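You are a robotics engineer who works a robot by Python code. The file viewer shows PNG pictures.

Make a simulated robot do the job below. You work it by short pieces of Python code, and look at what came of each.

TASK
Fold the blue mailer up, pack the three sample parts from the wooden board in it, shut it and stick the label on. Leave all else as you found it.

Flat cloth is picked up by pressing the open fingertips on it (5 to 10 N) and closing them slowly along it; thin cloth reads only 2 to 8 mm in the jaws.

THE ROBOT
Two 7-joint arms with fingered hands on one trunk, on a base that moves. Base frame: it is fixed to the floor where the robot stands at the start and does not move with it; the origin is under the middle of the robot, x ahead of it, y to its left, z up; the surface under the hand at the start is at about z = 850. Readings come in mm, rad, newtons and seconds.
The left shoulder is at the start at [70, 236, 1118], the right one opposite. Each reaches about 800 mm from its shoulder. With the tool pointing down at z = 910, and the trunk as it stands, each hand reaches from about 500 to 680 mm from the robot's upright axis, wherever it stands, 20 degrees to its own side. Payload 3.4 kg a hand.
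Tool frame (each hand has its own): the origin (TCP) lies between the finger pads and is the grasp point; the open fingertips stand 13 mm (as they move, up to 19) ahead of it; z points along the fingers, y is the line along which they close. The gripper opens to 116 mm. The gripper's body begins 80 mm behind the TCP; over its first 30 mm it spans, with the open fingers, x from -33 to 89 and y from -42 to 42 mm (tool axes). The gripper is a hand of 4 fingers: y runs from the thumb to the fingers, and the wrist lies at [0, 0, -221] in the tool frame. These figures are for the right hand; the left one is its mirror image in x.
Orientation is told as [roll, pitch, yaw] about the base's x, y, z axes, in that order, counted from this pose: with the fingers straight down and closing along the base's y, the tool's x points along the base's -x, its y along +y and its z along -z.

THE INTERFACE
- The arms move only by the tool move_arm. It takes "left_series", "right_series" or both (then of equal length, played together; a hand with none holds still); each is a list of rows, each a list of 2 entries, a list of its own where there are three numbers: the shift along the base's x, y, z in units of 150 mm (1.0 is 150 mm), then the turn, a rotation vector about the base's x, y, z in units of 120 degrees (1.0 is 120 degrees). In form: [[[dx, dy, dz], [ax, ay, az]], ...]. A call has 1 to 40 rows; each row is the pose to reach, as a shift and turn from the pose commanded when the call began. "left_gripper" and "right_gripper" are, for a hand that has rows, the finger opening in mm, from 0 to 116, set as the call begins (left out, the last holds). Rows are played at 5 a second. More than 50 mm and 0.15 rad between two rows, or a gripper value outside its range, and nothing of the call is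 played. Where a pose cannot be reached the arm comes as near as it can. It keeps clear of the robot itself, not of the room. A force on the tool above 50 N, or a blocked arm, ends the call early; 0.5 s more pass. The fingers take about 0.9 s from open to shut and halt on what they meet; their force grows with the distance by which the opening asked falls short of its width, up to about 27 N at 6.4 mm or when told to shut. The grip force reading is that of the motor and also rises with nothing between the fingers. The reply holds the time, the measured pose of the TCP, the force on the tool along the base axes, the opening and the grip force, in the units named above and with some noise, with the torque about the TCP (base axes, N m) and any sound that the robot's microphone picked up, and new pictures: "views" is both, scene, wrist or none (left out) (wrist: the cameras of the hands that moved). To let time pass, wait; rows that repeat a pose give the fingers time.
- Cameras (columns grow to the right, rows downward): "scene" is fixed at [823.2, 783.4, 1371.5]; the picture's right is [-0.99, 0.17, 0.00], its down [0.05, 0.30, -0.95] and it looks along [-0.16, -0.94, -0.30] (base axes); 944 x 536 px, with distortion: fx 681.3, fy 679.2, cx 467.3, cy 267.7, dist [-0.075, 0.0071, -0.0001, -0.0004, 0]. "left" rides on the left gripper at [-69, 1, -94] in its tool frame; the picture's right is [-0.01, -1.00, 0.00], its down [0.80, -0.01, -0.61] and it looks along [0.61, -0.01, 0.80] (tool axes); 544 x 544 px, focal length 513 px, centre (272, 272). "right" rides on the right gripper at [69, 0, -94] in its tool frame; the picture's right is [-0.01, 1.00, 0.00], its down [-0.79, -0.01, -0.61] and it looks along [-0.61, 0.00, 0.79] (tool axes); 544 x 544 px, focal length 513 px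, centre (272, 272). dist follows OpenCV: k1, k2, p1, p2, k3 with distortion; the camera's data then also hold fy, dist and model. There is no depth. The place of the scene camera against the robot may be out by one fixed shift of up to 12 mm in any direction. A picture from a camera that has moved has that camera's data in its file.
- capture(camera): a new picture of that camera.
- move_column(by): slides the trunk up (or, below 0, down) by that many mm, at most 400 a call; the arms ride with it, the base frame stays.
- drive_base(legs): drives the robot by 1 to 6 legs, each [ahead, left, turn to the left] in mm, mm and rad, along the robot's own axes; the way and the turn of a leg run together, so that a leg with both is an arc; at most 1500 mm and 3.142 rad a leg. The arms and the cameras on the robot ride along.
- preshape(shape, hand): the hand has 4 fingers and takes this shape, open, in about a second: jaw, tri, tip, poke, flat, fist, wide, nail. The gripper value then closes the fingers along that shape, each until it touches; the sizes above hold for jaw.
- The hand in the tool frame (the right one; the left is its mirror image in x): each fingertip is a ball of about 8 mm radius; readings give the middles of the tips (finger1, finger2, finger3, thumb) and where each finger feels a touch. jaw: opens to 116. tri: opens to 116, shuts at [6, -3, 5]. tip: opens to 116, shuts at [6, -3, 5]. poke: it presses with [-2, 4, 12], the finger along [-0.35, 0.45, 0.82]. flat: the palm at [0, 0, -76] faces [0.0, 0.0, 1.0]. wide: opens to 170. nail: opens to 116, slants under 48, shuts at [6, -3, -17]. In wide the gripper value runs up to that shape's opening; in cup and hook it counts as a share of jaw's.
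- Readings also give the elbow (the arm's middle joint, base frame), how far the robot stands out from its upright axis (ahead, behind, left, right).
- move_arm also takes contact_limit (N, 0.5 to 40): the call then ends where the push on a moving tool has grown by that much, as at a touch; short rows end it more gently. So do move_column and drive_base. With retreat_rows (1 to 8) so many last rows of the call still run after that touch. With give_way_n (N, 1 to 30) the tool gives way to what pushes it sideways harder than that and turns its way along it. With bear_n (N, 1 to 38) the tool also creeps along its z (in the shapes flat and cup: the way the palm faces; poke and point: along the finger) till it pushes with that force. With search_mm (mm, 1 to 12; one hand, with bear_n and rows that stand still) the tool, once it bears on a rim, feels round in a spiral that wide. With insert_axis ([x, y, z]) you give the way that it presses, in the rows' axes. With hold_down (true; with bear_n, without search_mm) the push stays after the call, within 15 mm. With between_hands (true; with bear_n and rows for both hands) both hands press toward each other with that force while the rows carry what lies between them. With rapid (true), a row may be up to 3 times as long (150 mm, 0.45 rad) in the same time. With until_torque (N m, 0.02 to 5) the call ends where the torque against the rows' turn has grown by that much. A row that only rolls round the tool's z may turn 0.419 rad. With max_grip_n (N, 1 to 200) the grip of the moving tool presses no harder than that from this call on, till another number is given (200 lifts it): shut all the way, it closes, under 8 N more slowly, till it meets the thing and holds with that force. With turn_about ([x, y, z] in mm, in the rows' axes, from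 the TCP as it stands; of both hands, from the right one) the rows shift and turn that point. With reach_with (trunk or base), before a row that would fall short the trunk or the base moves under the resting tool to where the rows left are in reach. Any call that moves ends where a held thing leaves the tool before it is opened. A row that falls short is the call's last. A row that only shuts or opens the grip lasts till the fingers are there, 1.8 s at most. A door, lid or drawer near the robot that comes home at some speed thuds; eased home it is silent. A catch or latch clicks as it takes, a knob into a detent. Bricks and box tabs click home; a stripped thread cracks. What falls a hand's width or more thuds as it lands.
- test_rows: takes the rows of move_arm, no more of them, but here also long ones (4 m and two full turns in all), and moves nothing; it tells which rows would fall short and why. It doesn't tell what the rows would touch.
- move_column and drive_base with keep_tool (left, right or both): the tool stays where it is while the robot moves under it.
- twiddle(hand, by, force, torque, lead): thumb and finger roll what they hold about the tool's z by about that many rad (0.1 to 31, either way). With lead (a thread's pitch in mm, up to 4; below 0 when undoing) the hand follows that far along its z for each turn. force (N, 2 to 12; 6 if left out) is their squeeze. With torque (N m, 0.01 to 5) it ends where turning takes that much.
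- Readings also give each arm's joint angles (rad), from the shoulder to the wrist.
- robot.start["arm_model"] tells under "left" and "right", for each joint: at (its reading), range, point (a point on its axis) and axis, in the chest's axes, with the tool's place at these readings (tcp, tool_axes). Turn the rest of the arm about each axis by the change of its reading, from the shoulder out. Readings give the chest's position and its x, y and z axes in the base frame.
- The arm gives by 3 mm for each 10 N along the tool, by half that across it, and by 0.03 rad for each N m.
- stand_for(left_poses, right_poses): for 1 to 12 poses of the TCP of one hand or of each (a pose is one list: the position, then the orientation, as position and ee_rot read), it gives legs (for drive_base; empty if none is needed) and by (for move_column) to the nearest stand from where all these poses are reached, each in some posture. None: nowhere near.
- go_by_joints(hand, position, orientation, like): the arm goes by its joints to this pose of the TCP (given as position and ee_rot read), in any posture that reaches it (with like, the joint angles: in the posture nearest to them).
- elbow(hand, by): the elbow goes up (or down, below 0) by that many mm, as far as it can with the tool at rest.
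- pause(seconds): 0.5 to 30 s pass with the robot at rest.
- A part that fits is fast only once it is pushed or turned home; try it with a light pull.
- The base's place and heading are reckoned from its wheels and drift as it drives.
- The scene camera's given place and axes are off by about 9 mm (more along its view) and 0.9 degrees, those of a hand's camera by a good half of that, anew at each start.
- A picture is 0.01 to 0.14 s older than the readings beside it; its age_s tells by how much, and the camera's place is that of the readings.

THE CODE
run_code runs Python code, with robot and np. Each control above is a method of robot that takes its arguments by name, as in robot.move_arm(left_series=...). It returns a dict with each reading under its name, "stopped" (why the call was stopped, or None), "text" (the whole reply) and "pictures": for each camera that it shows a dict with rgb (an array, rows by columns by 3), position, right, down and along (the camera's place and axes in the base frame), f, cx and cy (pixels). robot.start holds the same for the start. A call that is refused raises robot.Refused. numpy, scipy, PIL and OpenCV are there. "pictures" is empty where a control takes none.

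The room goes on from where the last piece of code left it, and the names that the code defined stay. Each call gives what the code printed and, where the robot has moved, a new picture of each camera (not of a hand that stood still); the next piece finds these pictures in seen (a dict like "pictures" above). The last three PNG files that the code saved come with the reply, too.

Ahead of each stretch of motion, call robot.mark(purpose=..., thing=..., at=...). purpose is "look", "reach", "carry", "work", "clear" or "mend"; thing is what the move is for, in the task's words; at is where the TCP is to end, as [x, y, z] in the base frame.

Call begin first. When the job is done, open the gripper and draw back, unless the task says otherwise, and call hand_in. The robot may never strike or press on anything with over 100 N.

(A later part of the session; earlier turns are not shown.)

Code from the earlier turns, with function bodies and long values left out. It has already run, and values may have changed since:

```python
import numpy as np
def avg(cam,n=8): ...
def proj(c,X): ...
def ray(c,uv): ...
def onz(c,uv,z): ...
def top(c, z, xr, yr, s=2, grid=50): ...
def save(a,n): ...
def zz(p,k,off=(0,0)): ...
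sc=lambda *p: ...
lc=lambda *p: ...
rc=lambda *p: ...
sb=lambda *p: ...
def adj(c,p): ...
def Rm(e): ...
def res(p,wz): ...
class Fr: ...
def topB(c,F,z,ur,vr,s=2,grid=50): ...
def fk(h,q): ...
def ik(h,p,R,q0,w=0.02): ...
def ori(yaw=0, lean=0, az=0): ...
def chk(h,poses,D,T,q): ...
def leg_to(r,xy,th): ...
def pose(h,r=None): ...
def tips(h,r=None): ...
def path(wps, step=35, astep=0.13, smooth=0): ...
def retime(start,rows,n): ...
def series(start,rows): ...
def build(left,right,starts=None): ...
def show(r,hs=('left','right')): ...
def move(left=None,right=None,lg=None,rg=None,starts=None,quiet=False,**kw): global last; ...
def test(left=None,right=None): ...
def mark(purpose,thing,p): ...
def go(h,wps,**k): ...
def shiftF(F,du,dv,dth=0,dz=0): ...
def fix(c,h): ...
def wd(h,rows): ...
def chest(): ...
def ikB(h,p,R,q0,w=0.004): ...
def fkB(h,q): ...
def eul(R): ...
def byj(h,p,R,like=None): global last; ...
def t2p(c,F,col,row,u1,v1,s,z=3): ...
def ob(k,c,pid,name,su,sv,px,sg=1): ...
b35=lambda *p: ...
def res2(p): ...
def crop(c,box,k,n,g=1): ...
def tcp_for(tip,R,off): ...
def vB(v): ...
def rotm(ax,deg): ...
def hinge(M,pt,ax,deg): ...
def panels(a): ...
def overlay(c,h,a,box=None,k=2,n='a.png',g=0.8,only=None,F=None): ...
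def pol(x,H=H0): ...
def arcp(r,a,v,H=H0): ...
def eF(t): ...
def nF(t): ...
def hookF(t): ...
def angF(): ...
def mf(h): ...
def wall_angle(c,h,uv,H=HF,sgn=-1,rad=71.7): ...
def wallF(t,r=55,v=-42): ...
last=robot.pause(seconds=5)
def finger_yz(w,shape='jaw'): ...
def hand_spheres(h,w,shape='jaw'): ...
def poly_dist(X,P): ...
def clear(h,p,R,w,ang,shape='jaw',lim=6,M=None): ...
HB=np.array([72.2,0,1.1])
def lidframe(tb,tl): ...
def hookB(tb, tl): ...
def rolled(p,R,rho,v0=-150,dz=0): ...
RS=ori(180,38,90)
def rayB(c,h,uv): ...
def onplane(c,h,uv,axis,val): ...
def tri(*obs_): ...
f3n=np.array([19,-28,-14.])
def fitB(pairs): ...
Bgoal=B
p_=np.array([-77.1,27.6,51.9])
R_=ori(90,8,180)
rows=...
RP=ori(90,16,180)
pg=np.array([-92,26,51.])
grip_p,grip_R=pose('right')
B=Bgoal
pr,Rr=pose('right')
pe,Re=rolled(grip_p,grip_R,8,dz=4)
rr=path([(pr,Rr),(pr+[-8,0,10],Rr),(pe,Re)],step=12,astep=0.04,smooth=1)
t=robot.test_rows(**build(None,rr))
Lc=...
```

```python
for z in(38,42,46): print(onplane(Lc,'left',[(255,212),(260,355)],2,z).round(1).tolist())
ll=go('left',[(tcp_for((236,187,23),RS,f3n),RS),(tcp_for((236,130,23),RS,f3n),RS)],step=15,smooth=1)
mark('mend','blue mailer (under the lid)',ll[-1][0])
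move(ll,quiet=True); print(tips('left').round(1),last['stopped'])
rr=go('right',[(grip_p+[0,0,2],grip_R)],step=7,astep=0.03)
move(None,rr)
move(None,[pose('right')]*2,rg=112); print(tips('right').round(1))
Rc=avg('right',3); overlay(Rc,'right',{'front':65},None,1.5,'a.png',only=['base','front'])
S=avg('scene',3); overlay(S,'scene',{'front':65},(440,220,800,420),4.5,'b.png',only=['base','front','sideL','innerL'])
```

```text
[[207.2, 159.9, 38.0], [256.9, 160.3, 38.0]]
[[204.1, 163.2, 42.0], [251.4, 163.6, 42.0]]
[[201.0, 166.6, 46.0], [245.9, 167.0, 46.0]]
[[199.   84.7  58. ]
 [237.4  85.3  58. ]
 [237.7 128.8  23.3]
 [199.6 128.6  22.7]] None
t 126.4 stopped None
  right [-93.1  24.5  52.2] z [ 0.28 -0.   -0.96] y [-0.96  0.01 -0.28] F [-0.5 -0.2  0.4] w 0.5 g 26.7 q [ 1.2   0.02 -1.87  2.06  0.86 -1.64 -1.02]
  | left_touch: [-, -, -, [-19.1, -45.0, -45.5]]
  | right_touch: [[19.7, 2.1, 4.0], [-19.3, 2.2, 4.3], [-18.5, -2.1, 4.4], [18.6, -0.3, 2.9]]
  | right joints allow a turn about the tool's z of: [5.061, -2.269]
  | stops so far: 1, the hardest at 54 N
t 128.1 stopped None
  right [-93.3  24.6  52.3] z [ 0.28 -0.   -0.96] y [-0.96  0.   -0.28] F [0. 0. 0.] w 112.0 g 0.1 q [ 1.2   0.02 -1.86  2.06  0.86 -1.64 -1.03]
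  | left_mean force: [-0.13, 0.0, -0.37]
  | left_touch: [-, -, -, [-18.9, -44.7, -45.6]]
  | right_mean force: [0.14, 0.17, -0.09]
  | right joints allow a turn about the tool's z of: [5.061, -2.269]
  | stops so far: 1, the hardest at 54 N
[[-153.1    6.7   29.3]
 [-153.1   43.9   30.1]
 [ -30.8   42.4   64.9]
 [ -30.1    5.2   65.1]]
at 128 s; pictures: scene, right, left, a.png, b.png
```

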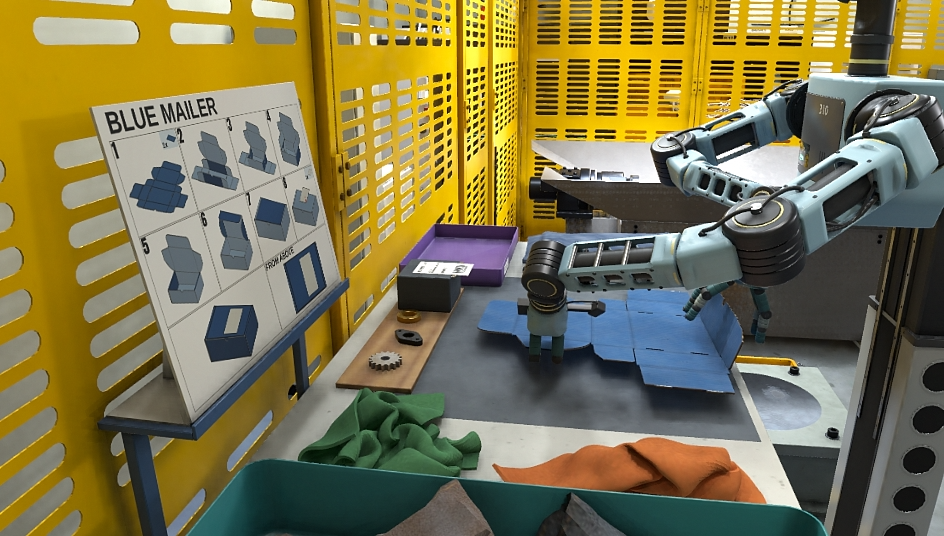

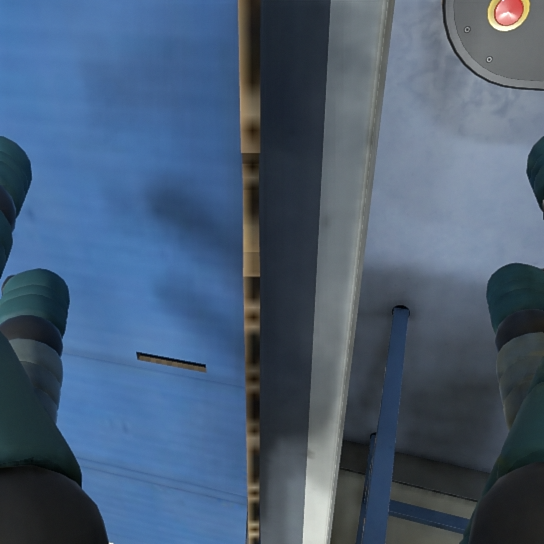

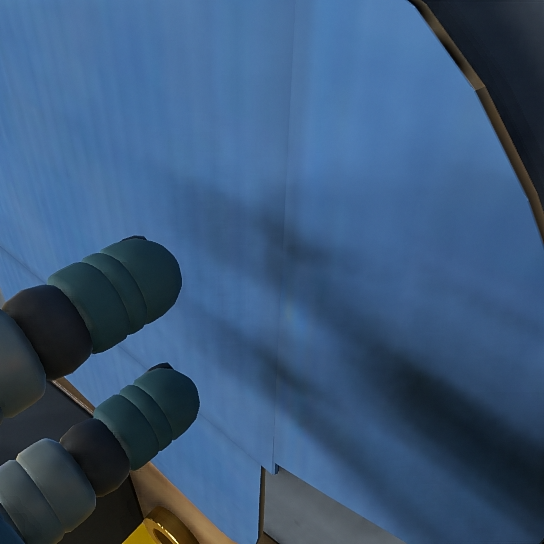

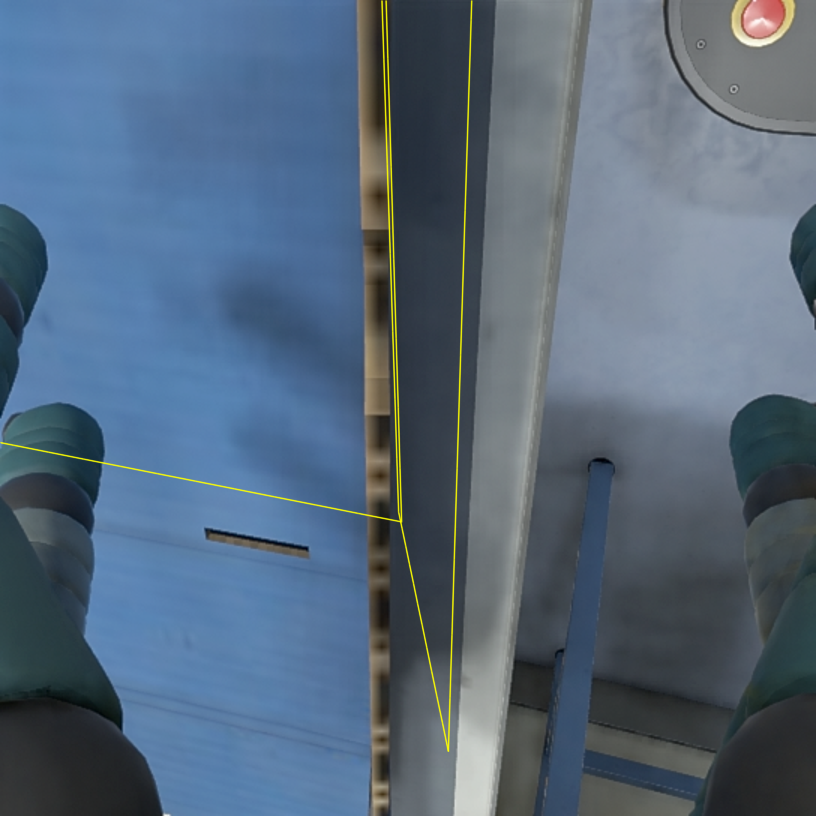

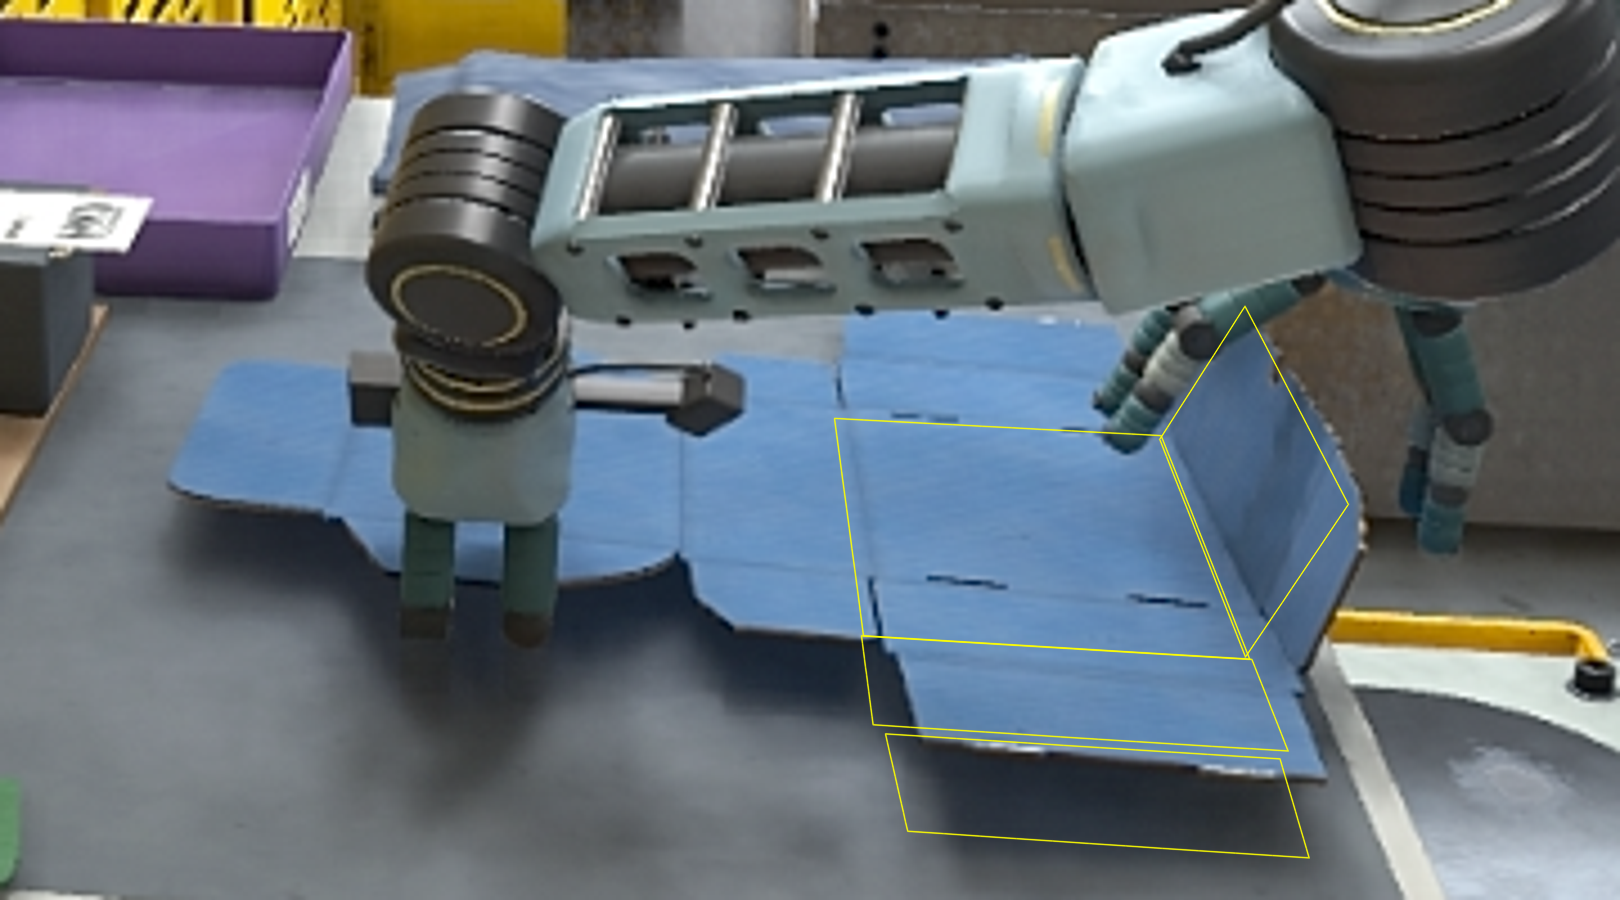

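```python
RHd=ori(90,5,180); th3=np.array([0,-64,4.5])
rr=go('right',[(tcp_for((-22,15,35),RHd,th3),RHd),(tcp_for((-22,10,7),RHd,th3),RHd)],step=7,astep=0.05)
for p,R in rr[-3:]: print(p.round(),clear('right',p,R,112,{'front':65},lim=6))
t=robot.test_rows(**build(None,rr)); print(t['text'][:100])
if 'fall short' not in t['text']:
    mark('reach','blue mailer (hold its base)',rr[-1][0])
    move(None,rr,contact_limit=5); print(tips('right').round(1))
    Rc=avg('right',3); save(topB(fix(Rc,'right'),B,2.2,(-110,60),(-60,280),4,10),'a.png')
    S=avg('scene',3); overlay(S,'scene',{'front':65,'back':10,'lid':4},(440,220,800,420),4.5,'b.png')
```

```text
[-86.  12.  20.] {'f1t/table': 1.0, 'f2t/table': 1.0}
[-86.  11.  13.] {'f1t/table': -5.9, 'f2t/table': -5.9, 'f1l/table': 1.1, 'f2l/table': 1.1, 'f3t/base': 2.0, 'tht/base': 2.0, 'f3t/table': 5.3, 'tht/table': 5.3}
[-86.  10.   6.] {'f1t/table': -12.7, 'f2t/table': -12.7, 'f1l/table': -5.7, 'f2l/table': -5.7, 'f3t/base': -4.8, 'tht/base': -4.8, 'f3t/table': -1.5, 'tht/table': -1.5, 'f3l/base': 2.0, 'thl/base': 2.0, 'f3l/table': 5.3, 'thl/table': 5.3}
every row is in reach
right fingertips at the last pose, as now bent (base frame): [[122.0, -253.0, 
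t 131.0 stopped stopped in row 8 (right hand): the force on the tool changed by as much as was asked; the commanded pose now lies on the row's line, as far along as the tool got
  right [-84.9  10.2  11.4] z [ 0.1  -0.   -0.99] y [-0.99 -0.   -0.1 ] F [0.3 0.3 2.4] w 112.6 g 0.0 q [ 1.14  0.14 -1.86  1.96  0.94 -1.47 -1.21]
  | left_touch: [-, -, -, [-19.6, -39.2, -40.2]]
  | right_touch: [-, -, [-19.4, -64.9, 11.2], [19.3, -63.5, 10.8]]
  | right joints allow a turn about the tool's z of: [5.236, -1.92]
  | stops so far: 1, the hardest at 54 N
  | stopped in row 8 (right hand): the force on the tool changed by as much as was asked; the commanded pose now lies on the row's line, as far along as the tool got
[[-147.7   -8.1   -0.7]
 [-147.8   29.1    0.1]
 [ -21.    29.9   14. ]
 [ -20.4   -8.9   13. ]]
at 131 s; pictures: scene, right, a.png, b.png
```

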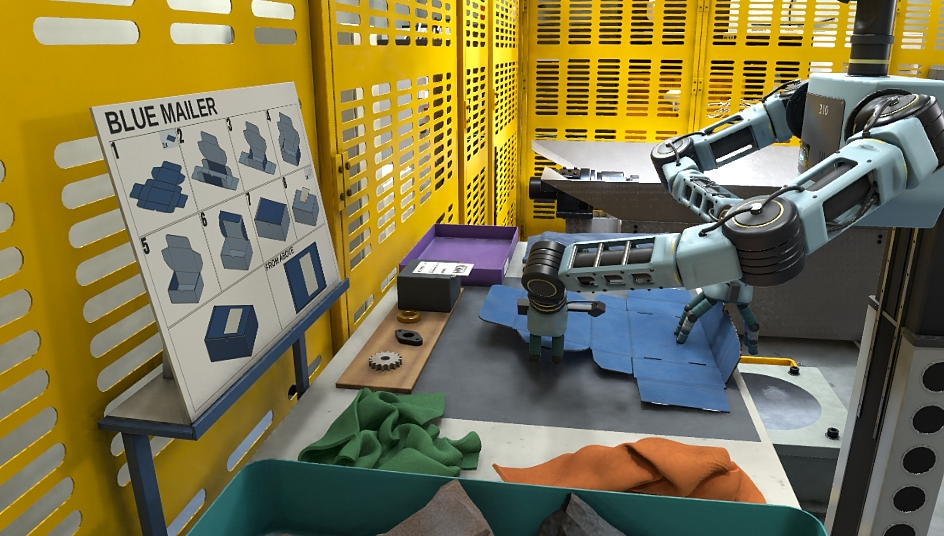

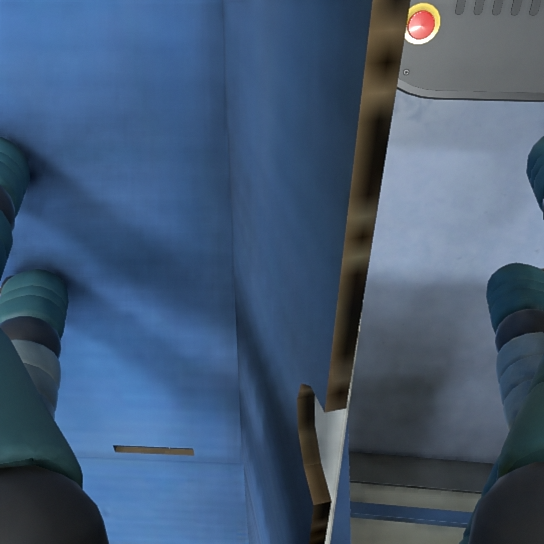

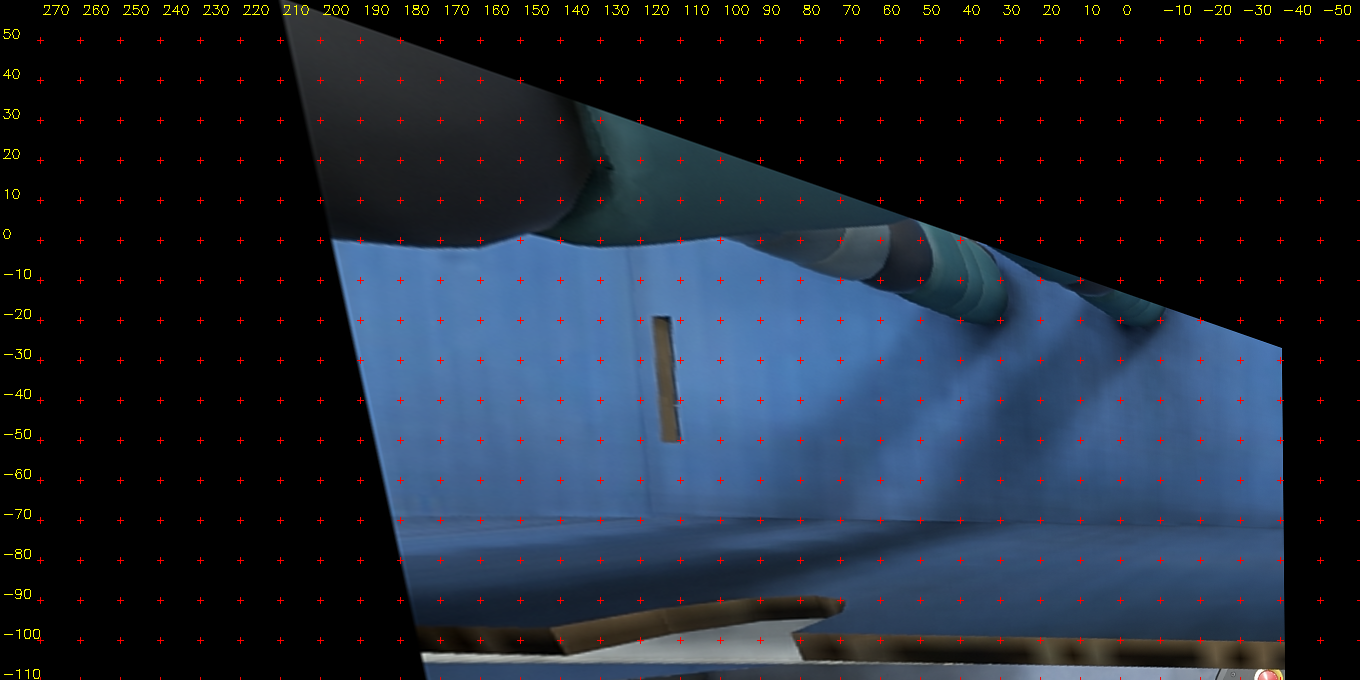

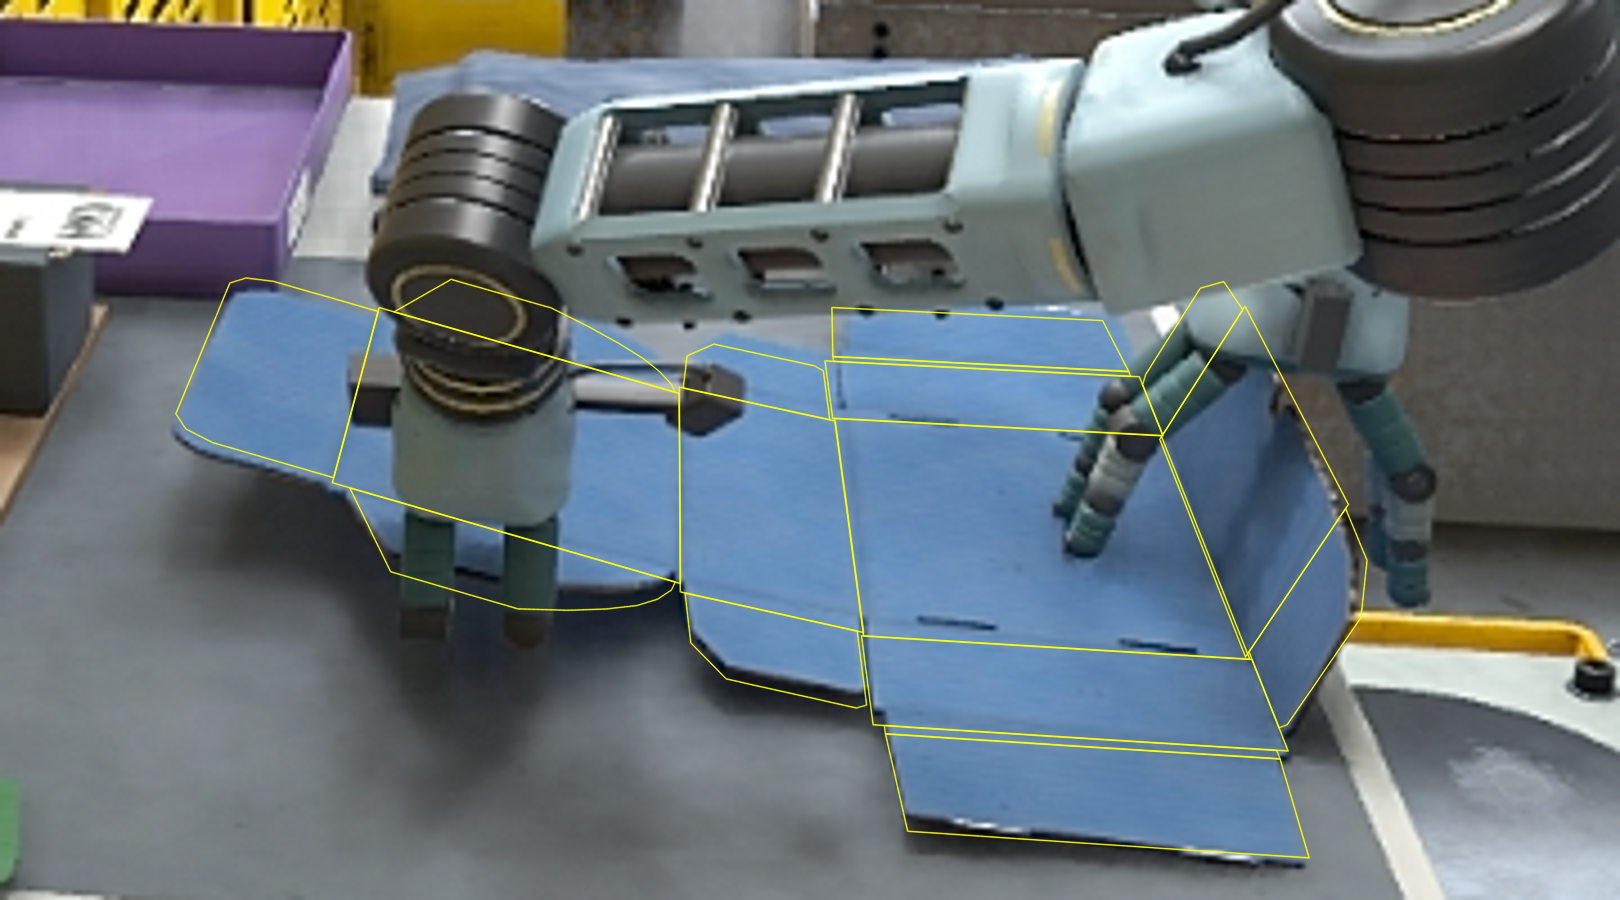

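```python
move(None,[pose('right')]*6,bear_n=18,insert_axis=[0,0,-1],hold_down=True); print(tips('right').round(1))
seq=[(12,6),(18,9),(25,12),(33,16),(42,20),(52,22),(62,22),(72,22),(82,22),(90,22)]
ll=go('left',[hookB(*a) for a in seq],step=16,astep=0.1)
print(len(ll),wd('left',ll)); t=robot.test_rows(**build(ll,None)); print(t['text'][:250])
if 'fall short' not in t['text']:
    mark('work','blue mailer (raise back wall and lid)',ll[-1][0])
    move(ll+[ll[-1]]*2); print(tips('left').round(1))
    S=avg('scene',3); overlay(S,'scene',{'front':65,'back':90,'lid':22},(500,120,800,420),4,'b.png')
```

```text
t 132.8 stopped None
  right [-85.1  11.4   4. ] z [ 0.12 -0.   -0.99] y [-0.99 -0.   -0.12] F [-2.3 -1.  16. ] w 112.7 g 0.1 q [ 1.14  0.13 -1.88  1.95  0.91 -1.46 -1.19]
  | left_mean force: [-0.18, 0.18, -1.99]
  | left_touch: [-, -, -, [-19.1, -37.5, -37.3]]
  | right_mean force: [-1.46, 0.47, 10.19]
  | right_still pressing with: 18
  | right_touch: [-, -, [-18.3, -65.7, 10.5], [18.8, -64.5, 10.1]]
  | right joints allow a turn about the tool's z of: [5.236, -1.92]
  | stops so far: 1, the hardest at 54 N
[[-147.7   -6.8   -9.3]
 [-147.8   30.4   -8.6]
 [ -20.4   30.9    7. ]
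 [ -21.    -7.2    7.3]]
22 [535. 528. 521. 514. 508. 501. 494. 486. 478. 469. 460. 450. 438. 424. 410. 392. 374. 358. 343. 330. 319. 310.]
every row is in reach
left fingertips at the last pose, as now bent (base frame): [[307.0, -138.0, 1016.0], [295.0, -173.0, 1024.0], [347.0, -192.0, 1020.0], [359.0, -157.0, 1013.0]]
t 138.5 stopped None
  left [ 13.6 139.3 155. ] z [-0.07 -0.21 -0.98] y [-1.    0.    0.07] F [ 1.7 -0.1  0.1] w 45.9 g 0.0 q [ 1.19  1.12 -1.29  2.22 -1.58  1.46  1.07]
  | left_mean force: [0.9, 0.2, 0.39]
  | left_touch: [-, -, [18.8, -20.8, -11.6], -]
  | right_mean force: [0.23, -1.26, 18.19]
  | right_still pressing with: 18
  | right_touch: [-, -, [-18.6, -62.9, 9.2], [19.1, -64.0, 10.0]]
  | left joints allow a turn about the tool's z of: [4.014, -1.92]
  | stops so far: 1, the hardest at 54 N
[[-13.8 161.6 166.6]
 [-12.7 124.2 174.9]
 [ 42.8 123.8 170.5]
 [ 42.2 161.  162.8]]
at 139 s; pictures: scene, right, left, b.png
```

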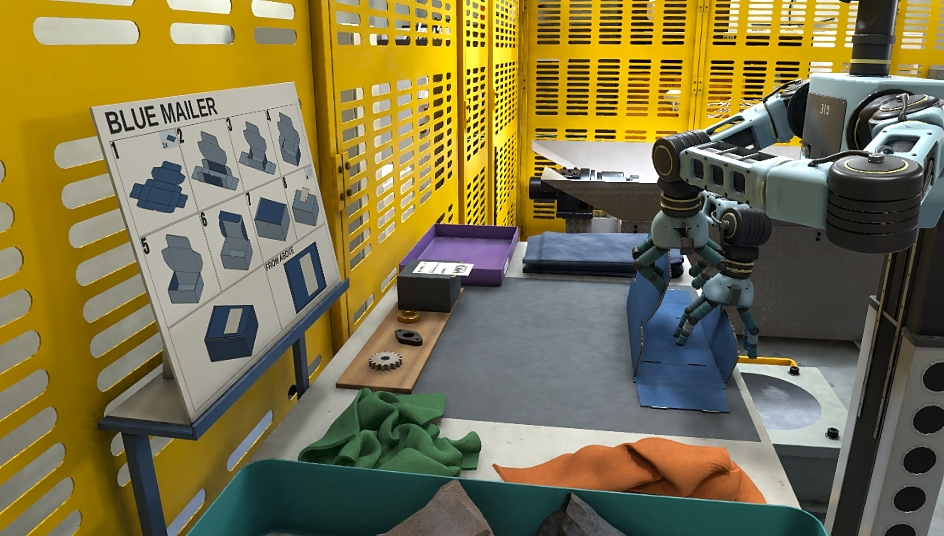

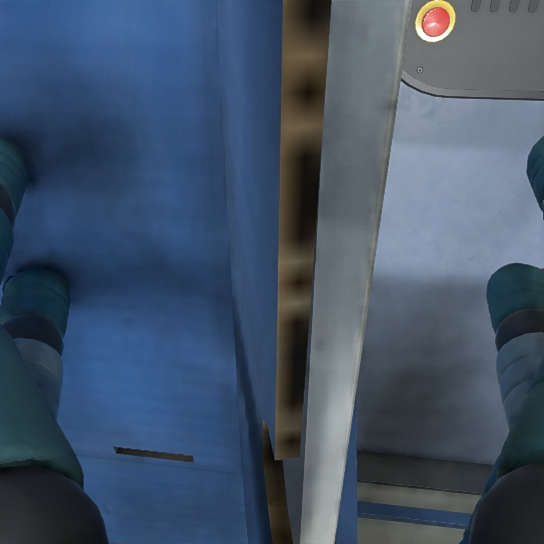

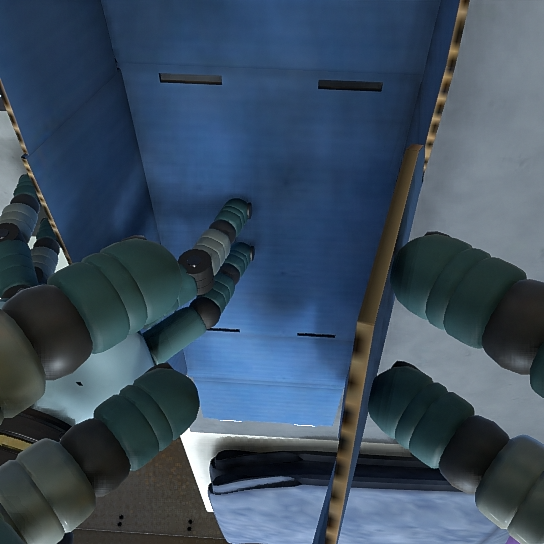

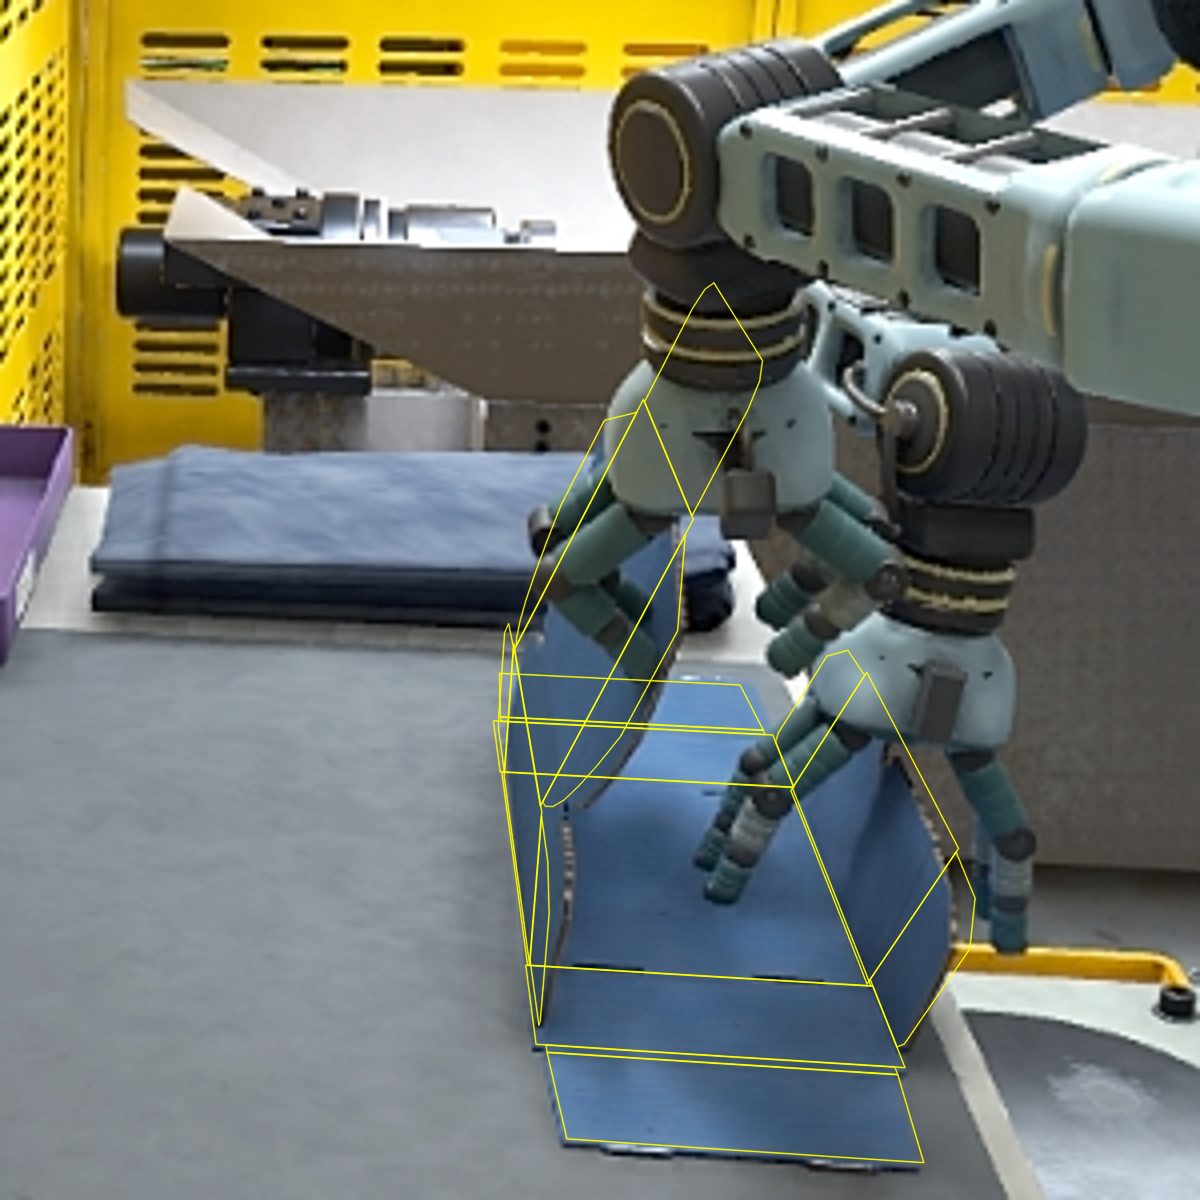

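```python
Lc=avg('left',3); Rc=avg('right',3)
def fit_slots(c,h,lst):
    return fitB([(m,onplane(c,h,[uv],2,2.2)[0,:2]) for m,uv in lst])
B=fit_slots(Lc,'left',[((-52.8,107.2),(160,77.5)),((-22.9,107.2),(221.5,79.5)),((22.9,107.2),(318.5,84.5)),((52.8,107.2),(382,87.5)),((-22.9,-107.2),(240,330)),((22.9,-107.2),(297,334.5)),((52.8,-107.2),(335,336.5))])
print('front',wall_angle(Rc,'right',(281,150)),wall_angle(Lc,'left',(40,200)))
print('back',wall_angle(Lc,'left',(448,60),H=HB,sgn=1,rad=69))
overlay(Lc,'left',{'front':71,'back':97,'lid':11,'dustL':4},None,2,'a.png')
```

```text
fit [-2.   2.7] -0.87 res [0.5 0.4 0.8 1.  2.1 0.2 0.4]
front (np.float64(76.64691570800485), array([-88.75920709, -48.78421831,  70.86161309])) (np.float64(72.28845741767233), array([-94.01293065,  86.04589285,  69.40143524]))
back (np.float64(100.03824868262762), array([ 60.17291618, 154.18477824,  69.04372123]))
at 139 s; pictures: a.png
```

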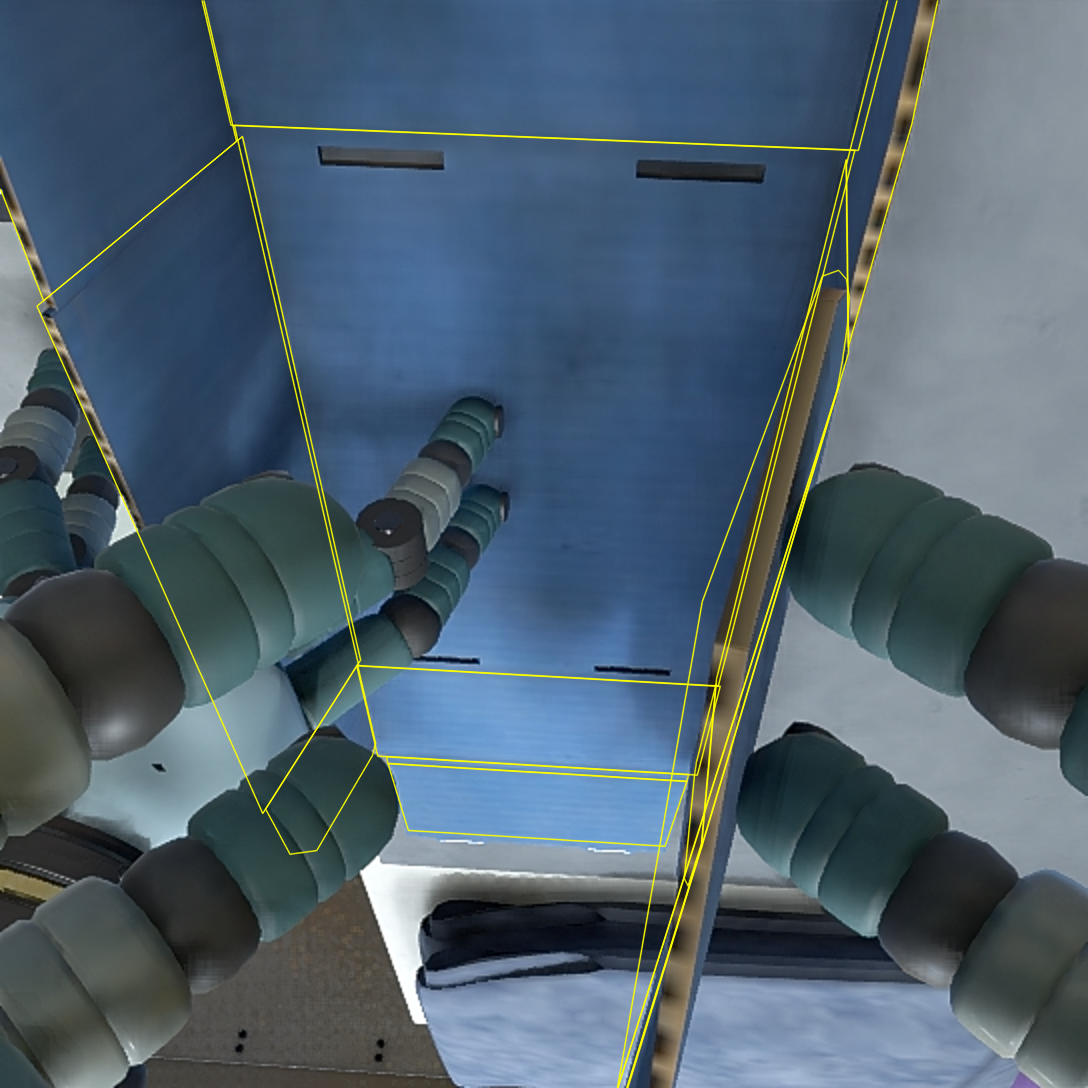

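```python
RU=ori(90,12,90)
def hook2(tb,tl,R=RU,rl=102):
    o,Rl=lidframe(tb,tl); return tcp_for(o+Rl@np.array([rl,124,-9.5]),R,f3n),R
ll=go('left',[hook2(85,8),hook2(72,6),hook2(60,3),hook2(50,2)],step=22)
mark('reach','blue mailer (hold its side panel)',(0,-222,15))
move(ll)
Lc=avg('left',3); overlay(Lc,'left',{'front':73,'back':52,'lid':0},None,1.5,'a.png')
pr,Rr=pose('right')
rr=go('right',[(pr+[-2,0,22],ori(90,3,180)),((-86,-100,32),ori(90)),((-84,-218,32),ori(90)),((-5,-224,32),ori(90)),((0,-223,17),ori(90))],step=28,smooth=0)
for p,R in rr: print(p.round(),clear('right',p,R,104,{'front':73,'back':52},lim=8))
t=robot.test_rows(**build(None,rr)); print(t['text'][:250])
```

```text
t 140.6 stopped None
  left [160.2 138.3 111.1] z [-0.   -0.21 -0.98] y [-1. -0.  0.] F [-0.2 -0.3 -0.2] w 46.1 g 0.0 q [ 1.22  0.79 -1.34  1.6  -1.66  1.41  0.75]
  | right_still pressing with: 18
  | right_touch: [-, -, [-19.1, -62.6, 9.8], [18.8, -62.5, 9.5]]
  | left joints allow a turn about the tool's z of: [3.665, -2.269]
  | stops so far: 1, the hardest at 54 N
[-84.   2.  27.] {}
[-84. -24.  29.] {}
[-85. -50.  30.] {}
[-85. -76.  31.] {}
[ -86. -103.   32.] {}
[ -86. -129.   32.] {}
[ -85. -155.   32.] {}
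[ -85. -182.   32.] {}
[ -84. -208.   32.] {}
[ -68. -219.   32.] {}
[ -42. -221.   32.] {}
[ -15. -223.   32.] {}
[   0. -223.   17.] {'f1t/innerR': 0.7, 'f2t/innerR': 0.7, 'f3t/innerR': 0.7, 'tht/innerR': 0.7, 'f1t/table': 4.0, 'f2t/table': 4.0, 'f3t/table': 4.0, 'tht/table': 4.0, 'f2t/stripR': 4.8, 'f3t/stripR': 4.8, 'f1l/innerR': 7.6, 'f2l/innerR': 7.6, 'f3l/innerR': 7.6, 'thl/innerR': 7.6}
every row is in reach
right fingertips at the last pose, as now bent (base frame): [[117.0, -494.0, 858.0], [131.0, -459.0, 857.0], [250.0, -504.0, 853.0], [237.0, -538.0, 854.0]]
at 141 s; pictures: scene, left, a.png
```

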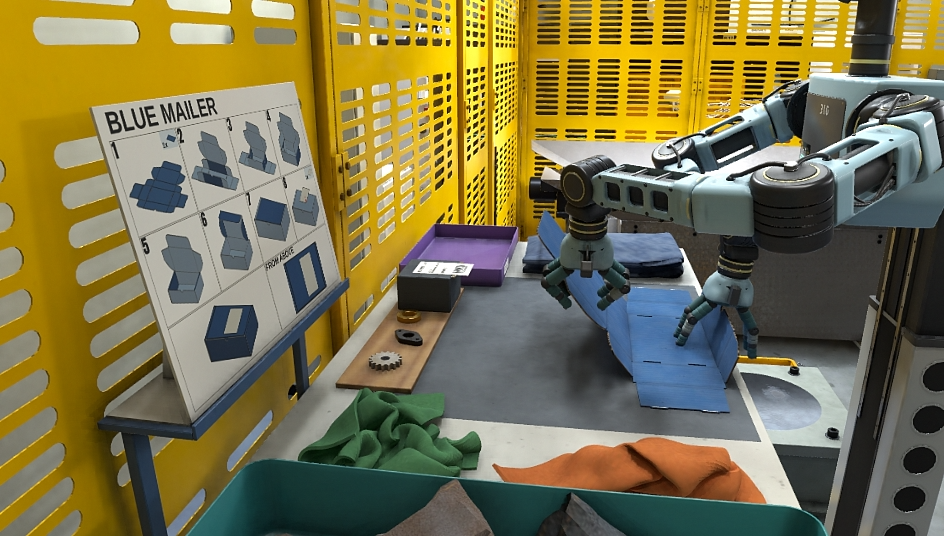

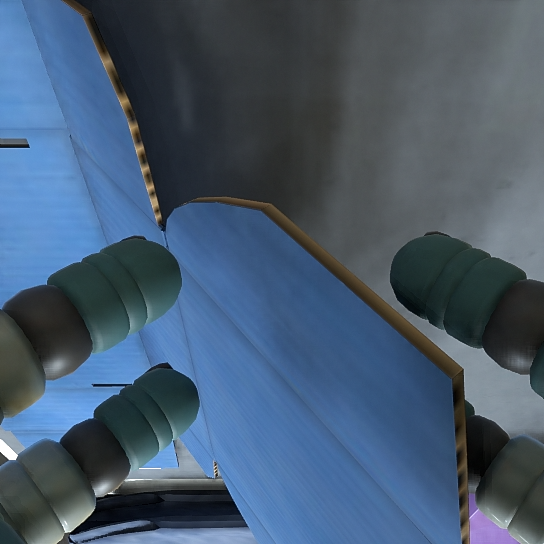

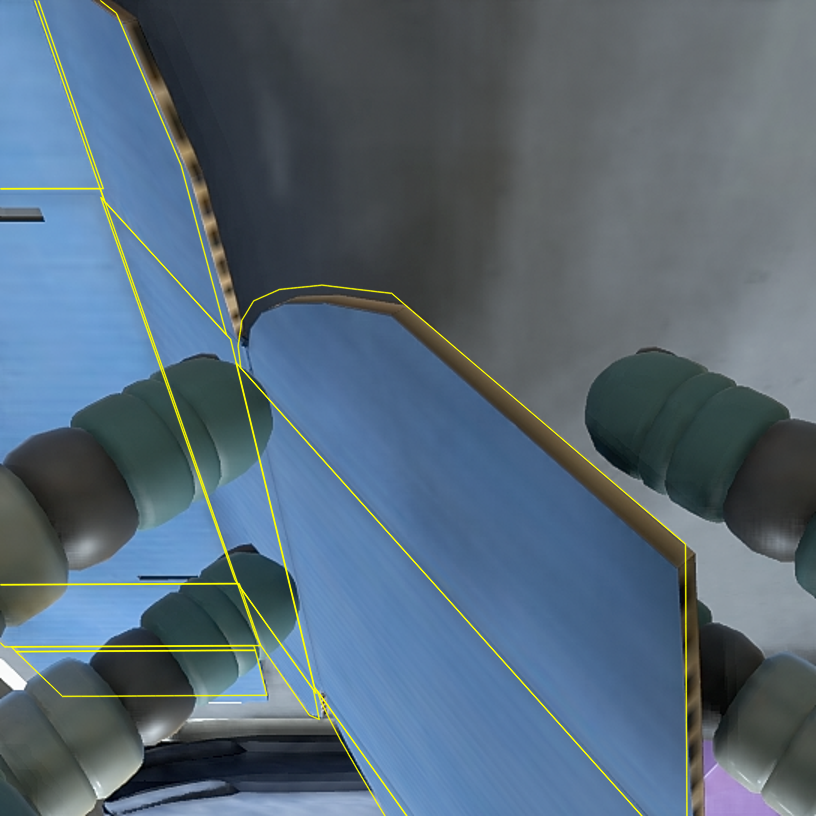

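```python
pr,Rr=pose('right')
rr=[(pr+[-1,0,14],ori(90,5,180))]+path([(pr+[-1,0,14],ori(90,5,180)),(np.array([-86,-30,33.]),ori(90)),(np.array([-84,-215,33.]),ori(90)),(np.array([-5,-224,33.]),ori(90)),(np.array([0,-223,25.]),ori(90))],step=32)+[(np.array([0,-223,17.]),ori(90))]
move(None,rr,rg=104)
if not last['stopped']:
    move(None,[pose('right')]*6,bear_n=22,hold_down=True); print(tips('right').round(1))
    Rc=avg('right',3); save(topB(fix(Rc,'right'),B,2.2,(-90,90),(-290,130),4,10),'a.png')
```

```text
t 141.7 stopped stopped in row 4 (right hand): the held thing left the tool; the commanded pose is now the measured one
  right [-86.7 -28.7  22.2] z [-0.01 -0.   -1.  ] y [-1.    0.    0.01] F [ 0.3 -0.1 -1.1] w 105.2 g 0.1 q [ 1.16  0.29 -1.81  2.06  1.06 -1.46 -1.28]
  | right joints allow a turn about the tool's z of: [4.887, -1.92]
  | stops so far: 1, the hardest at 54 N
  | stopped in row 4 (right hand): the held thing left the tool; the commanded pose is now the measured one
at 142 s; pictures: scene, right
```

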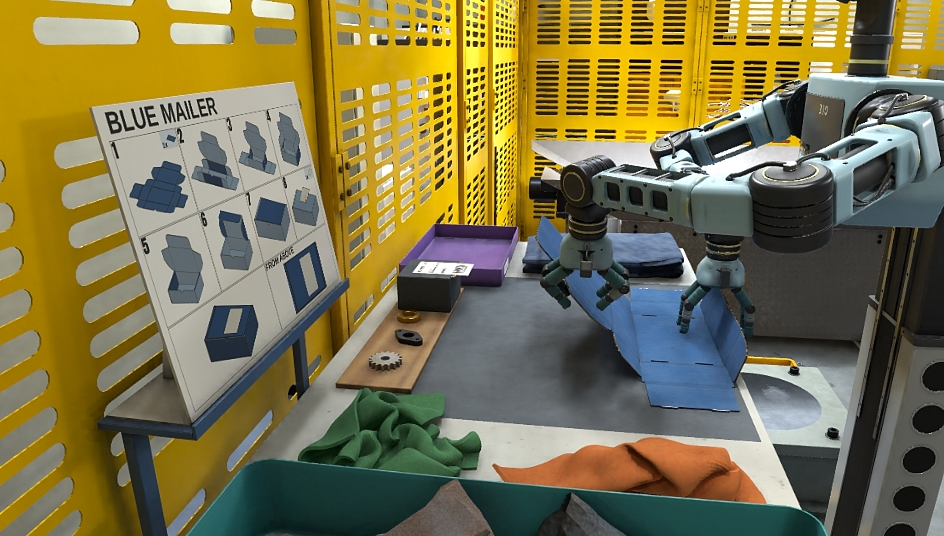

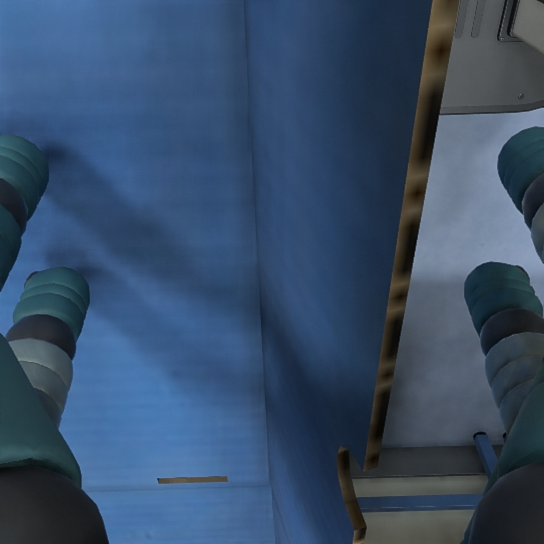

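```python
Lc=avg('left',3); Rc=avg('right',3); S=avg('scene',3)
save(topB(fix(Rc,'right'),B,2.2,(-120,20),(-80,200),4,10),'a.png')
overlay(Lc,'left',{'front':73,'back':46,'lid':0},None,1.5,'b.png')
overlay(S,'scene',{'front':73,'back':46,'lid':0},(500,180,800,420),4,'c.png')
```

```text
at 142 s; pictures: a.png, b.png, c.png
```

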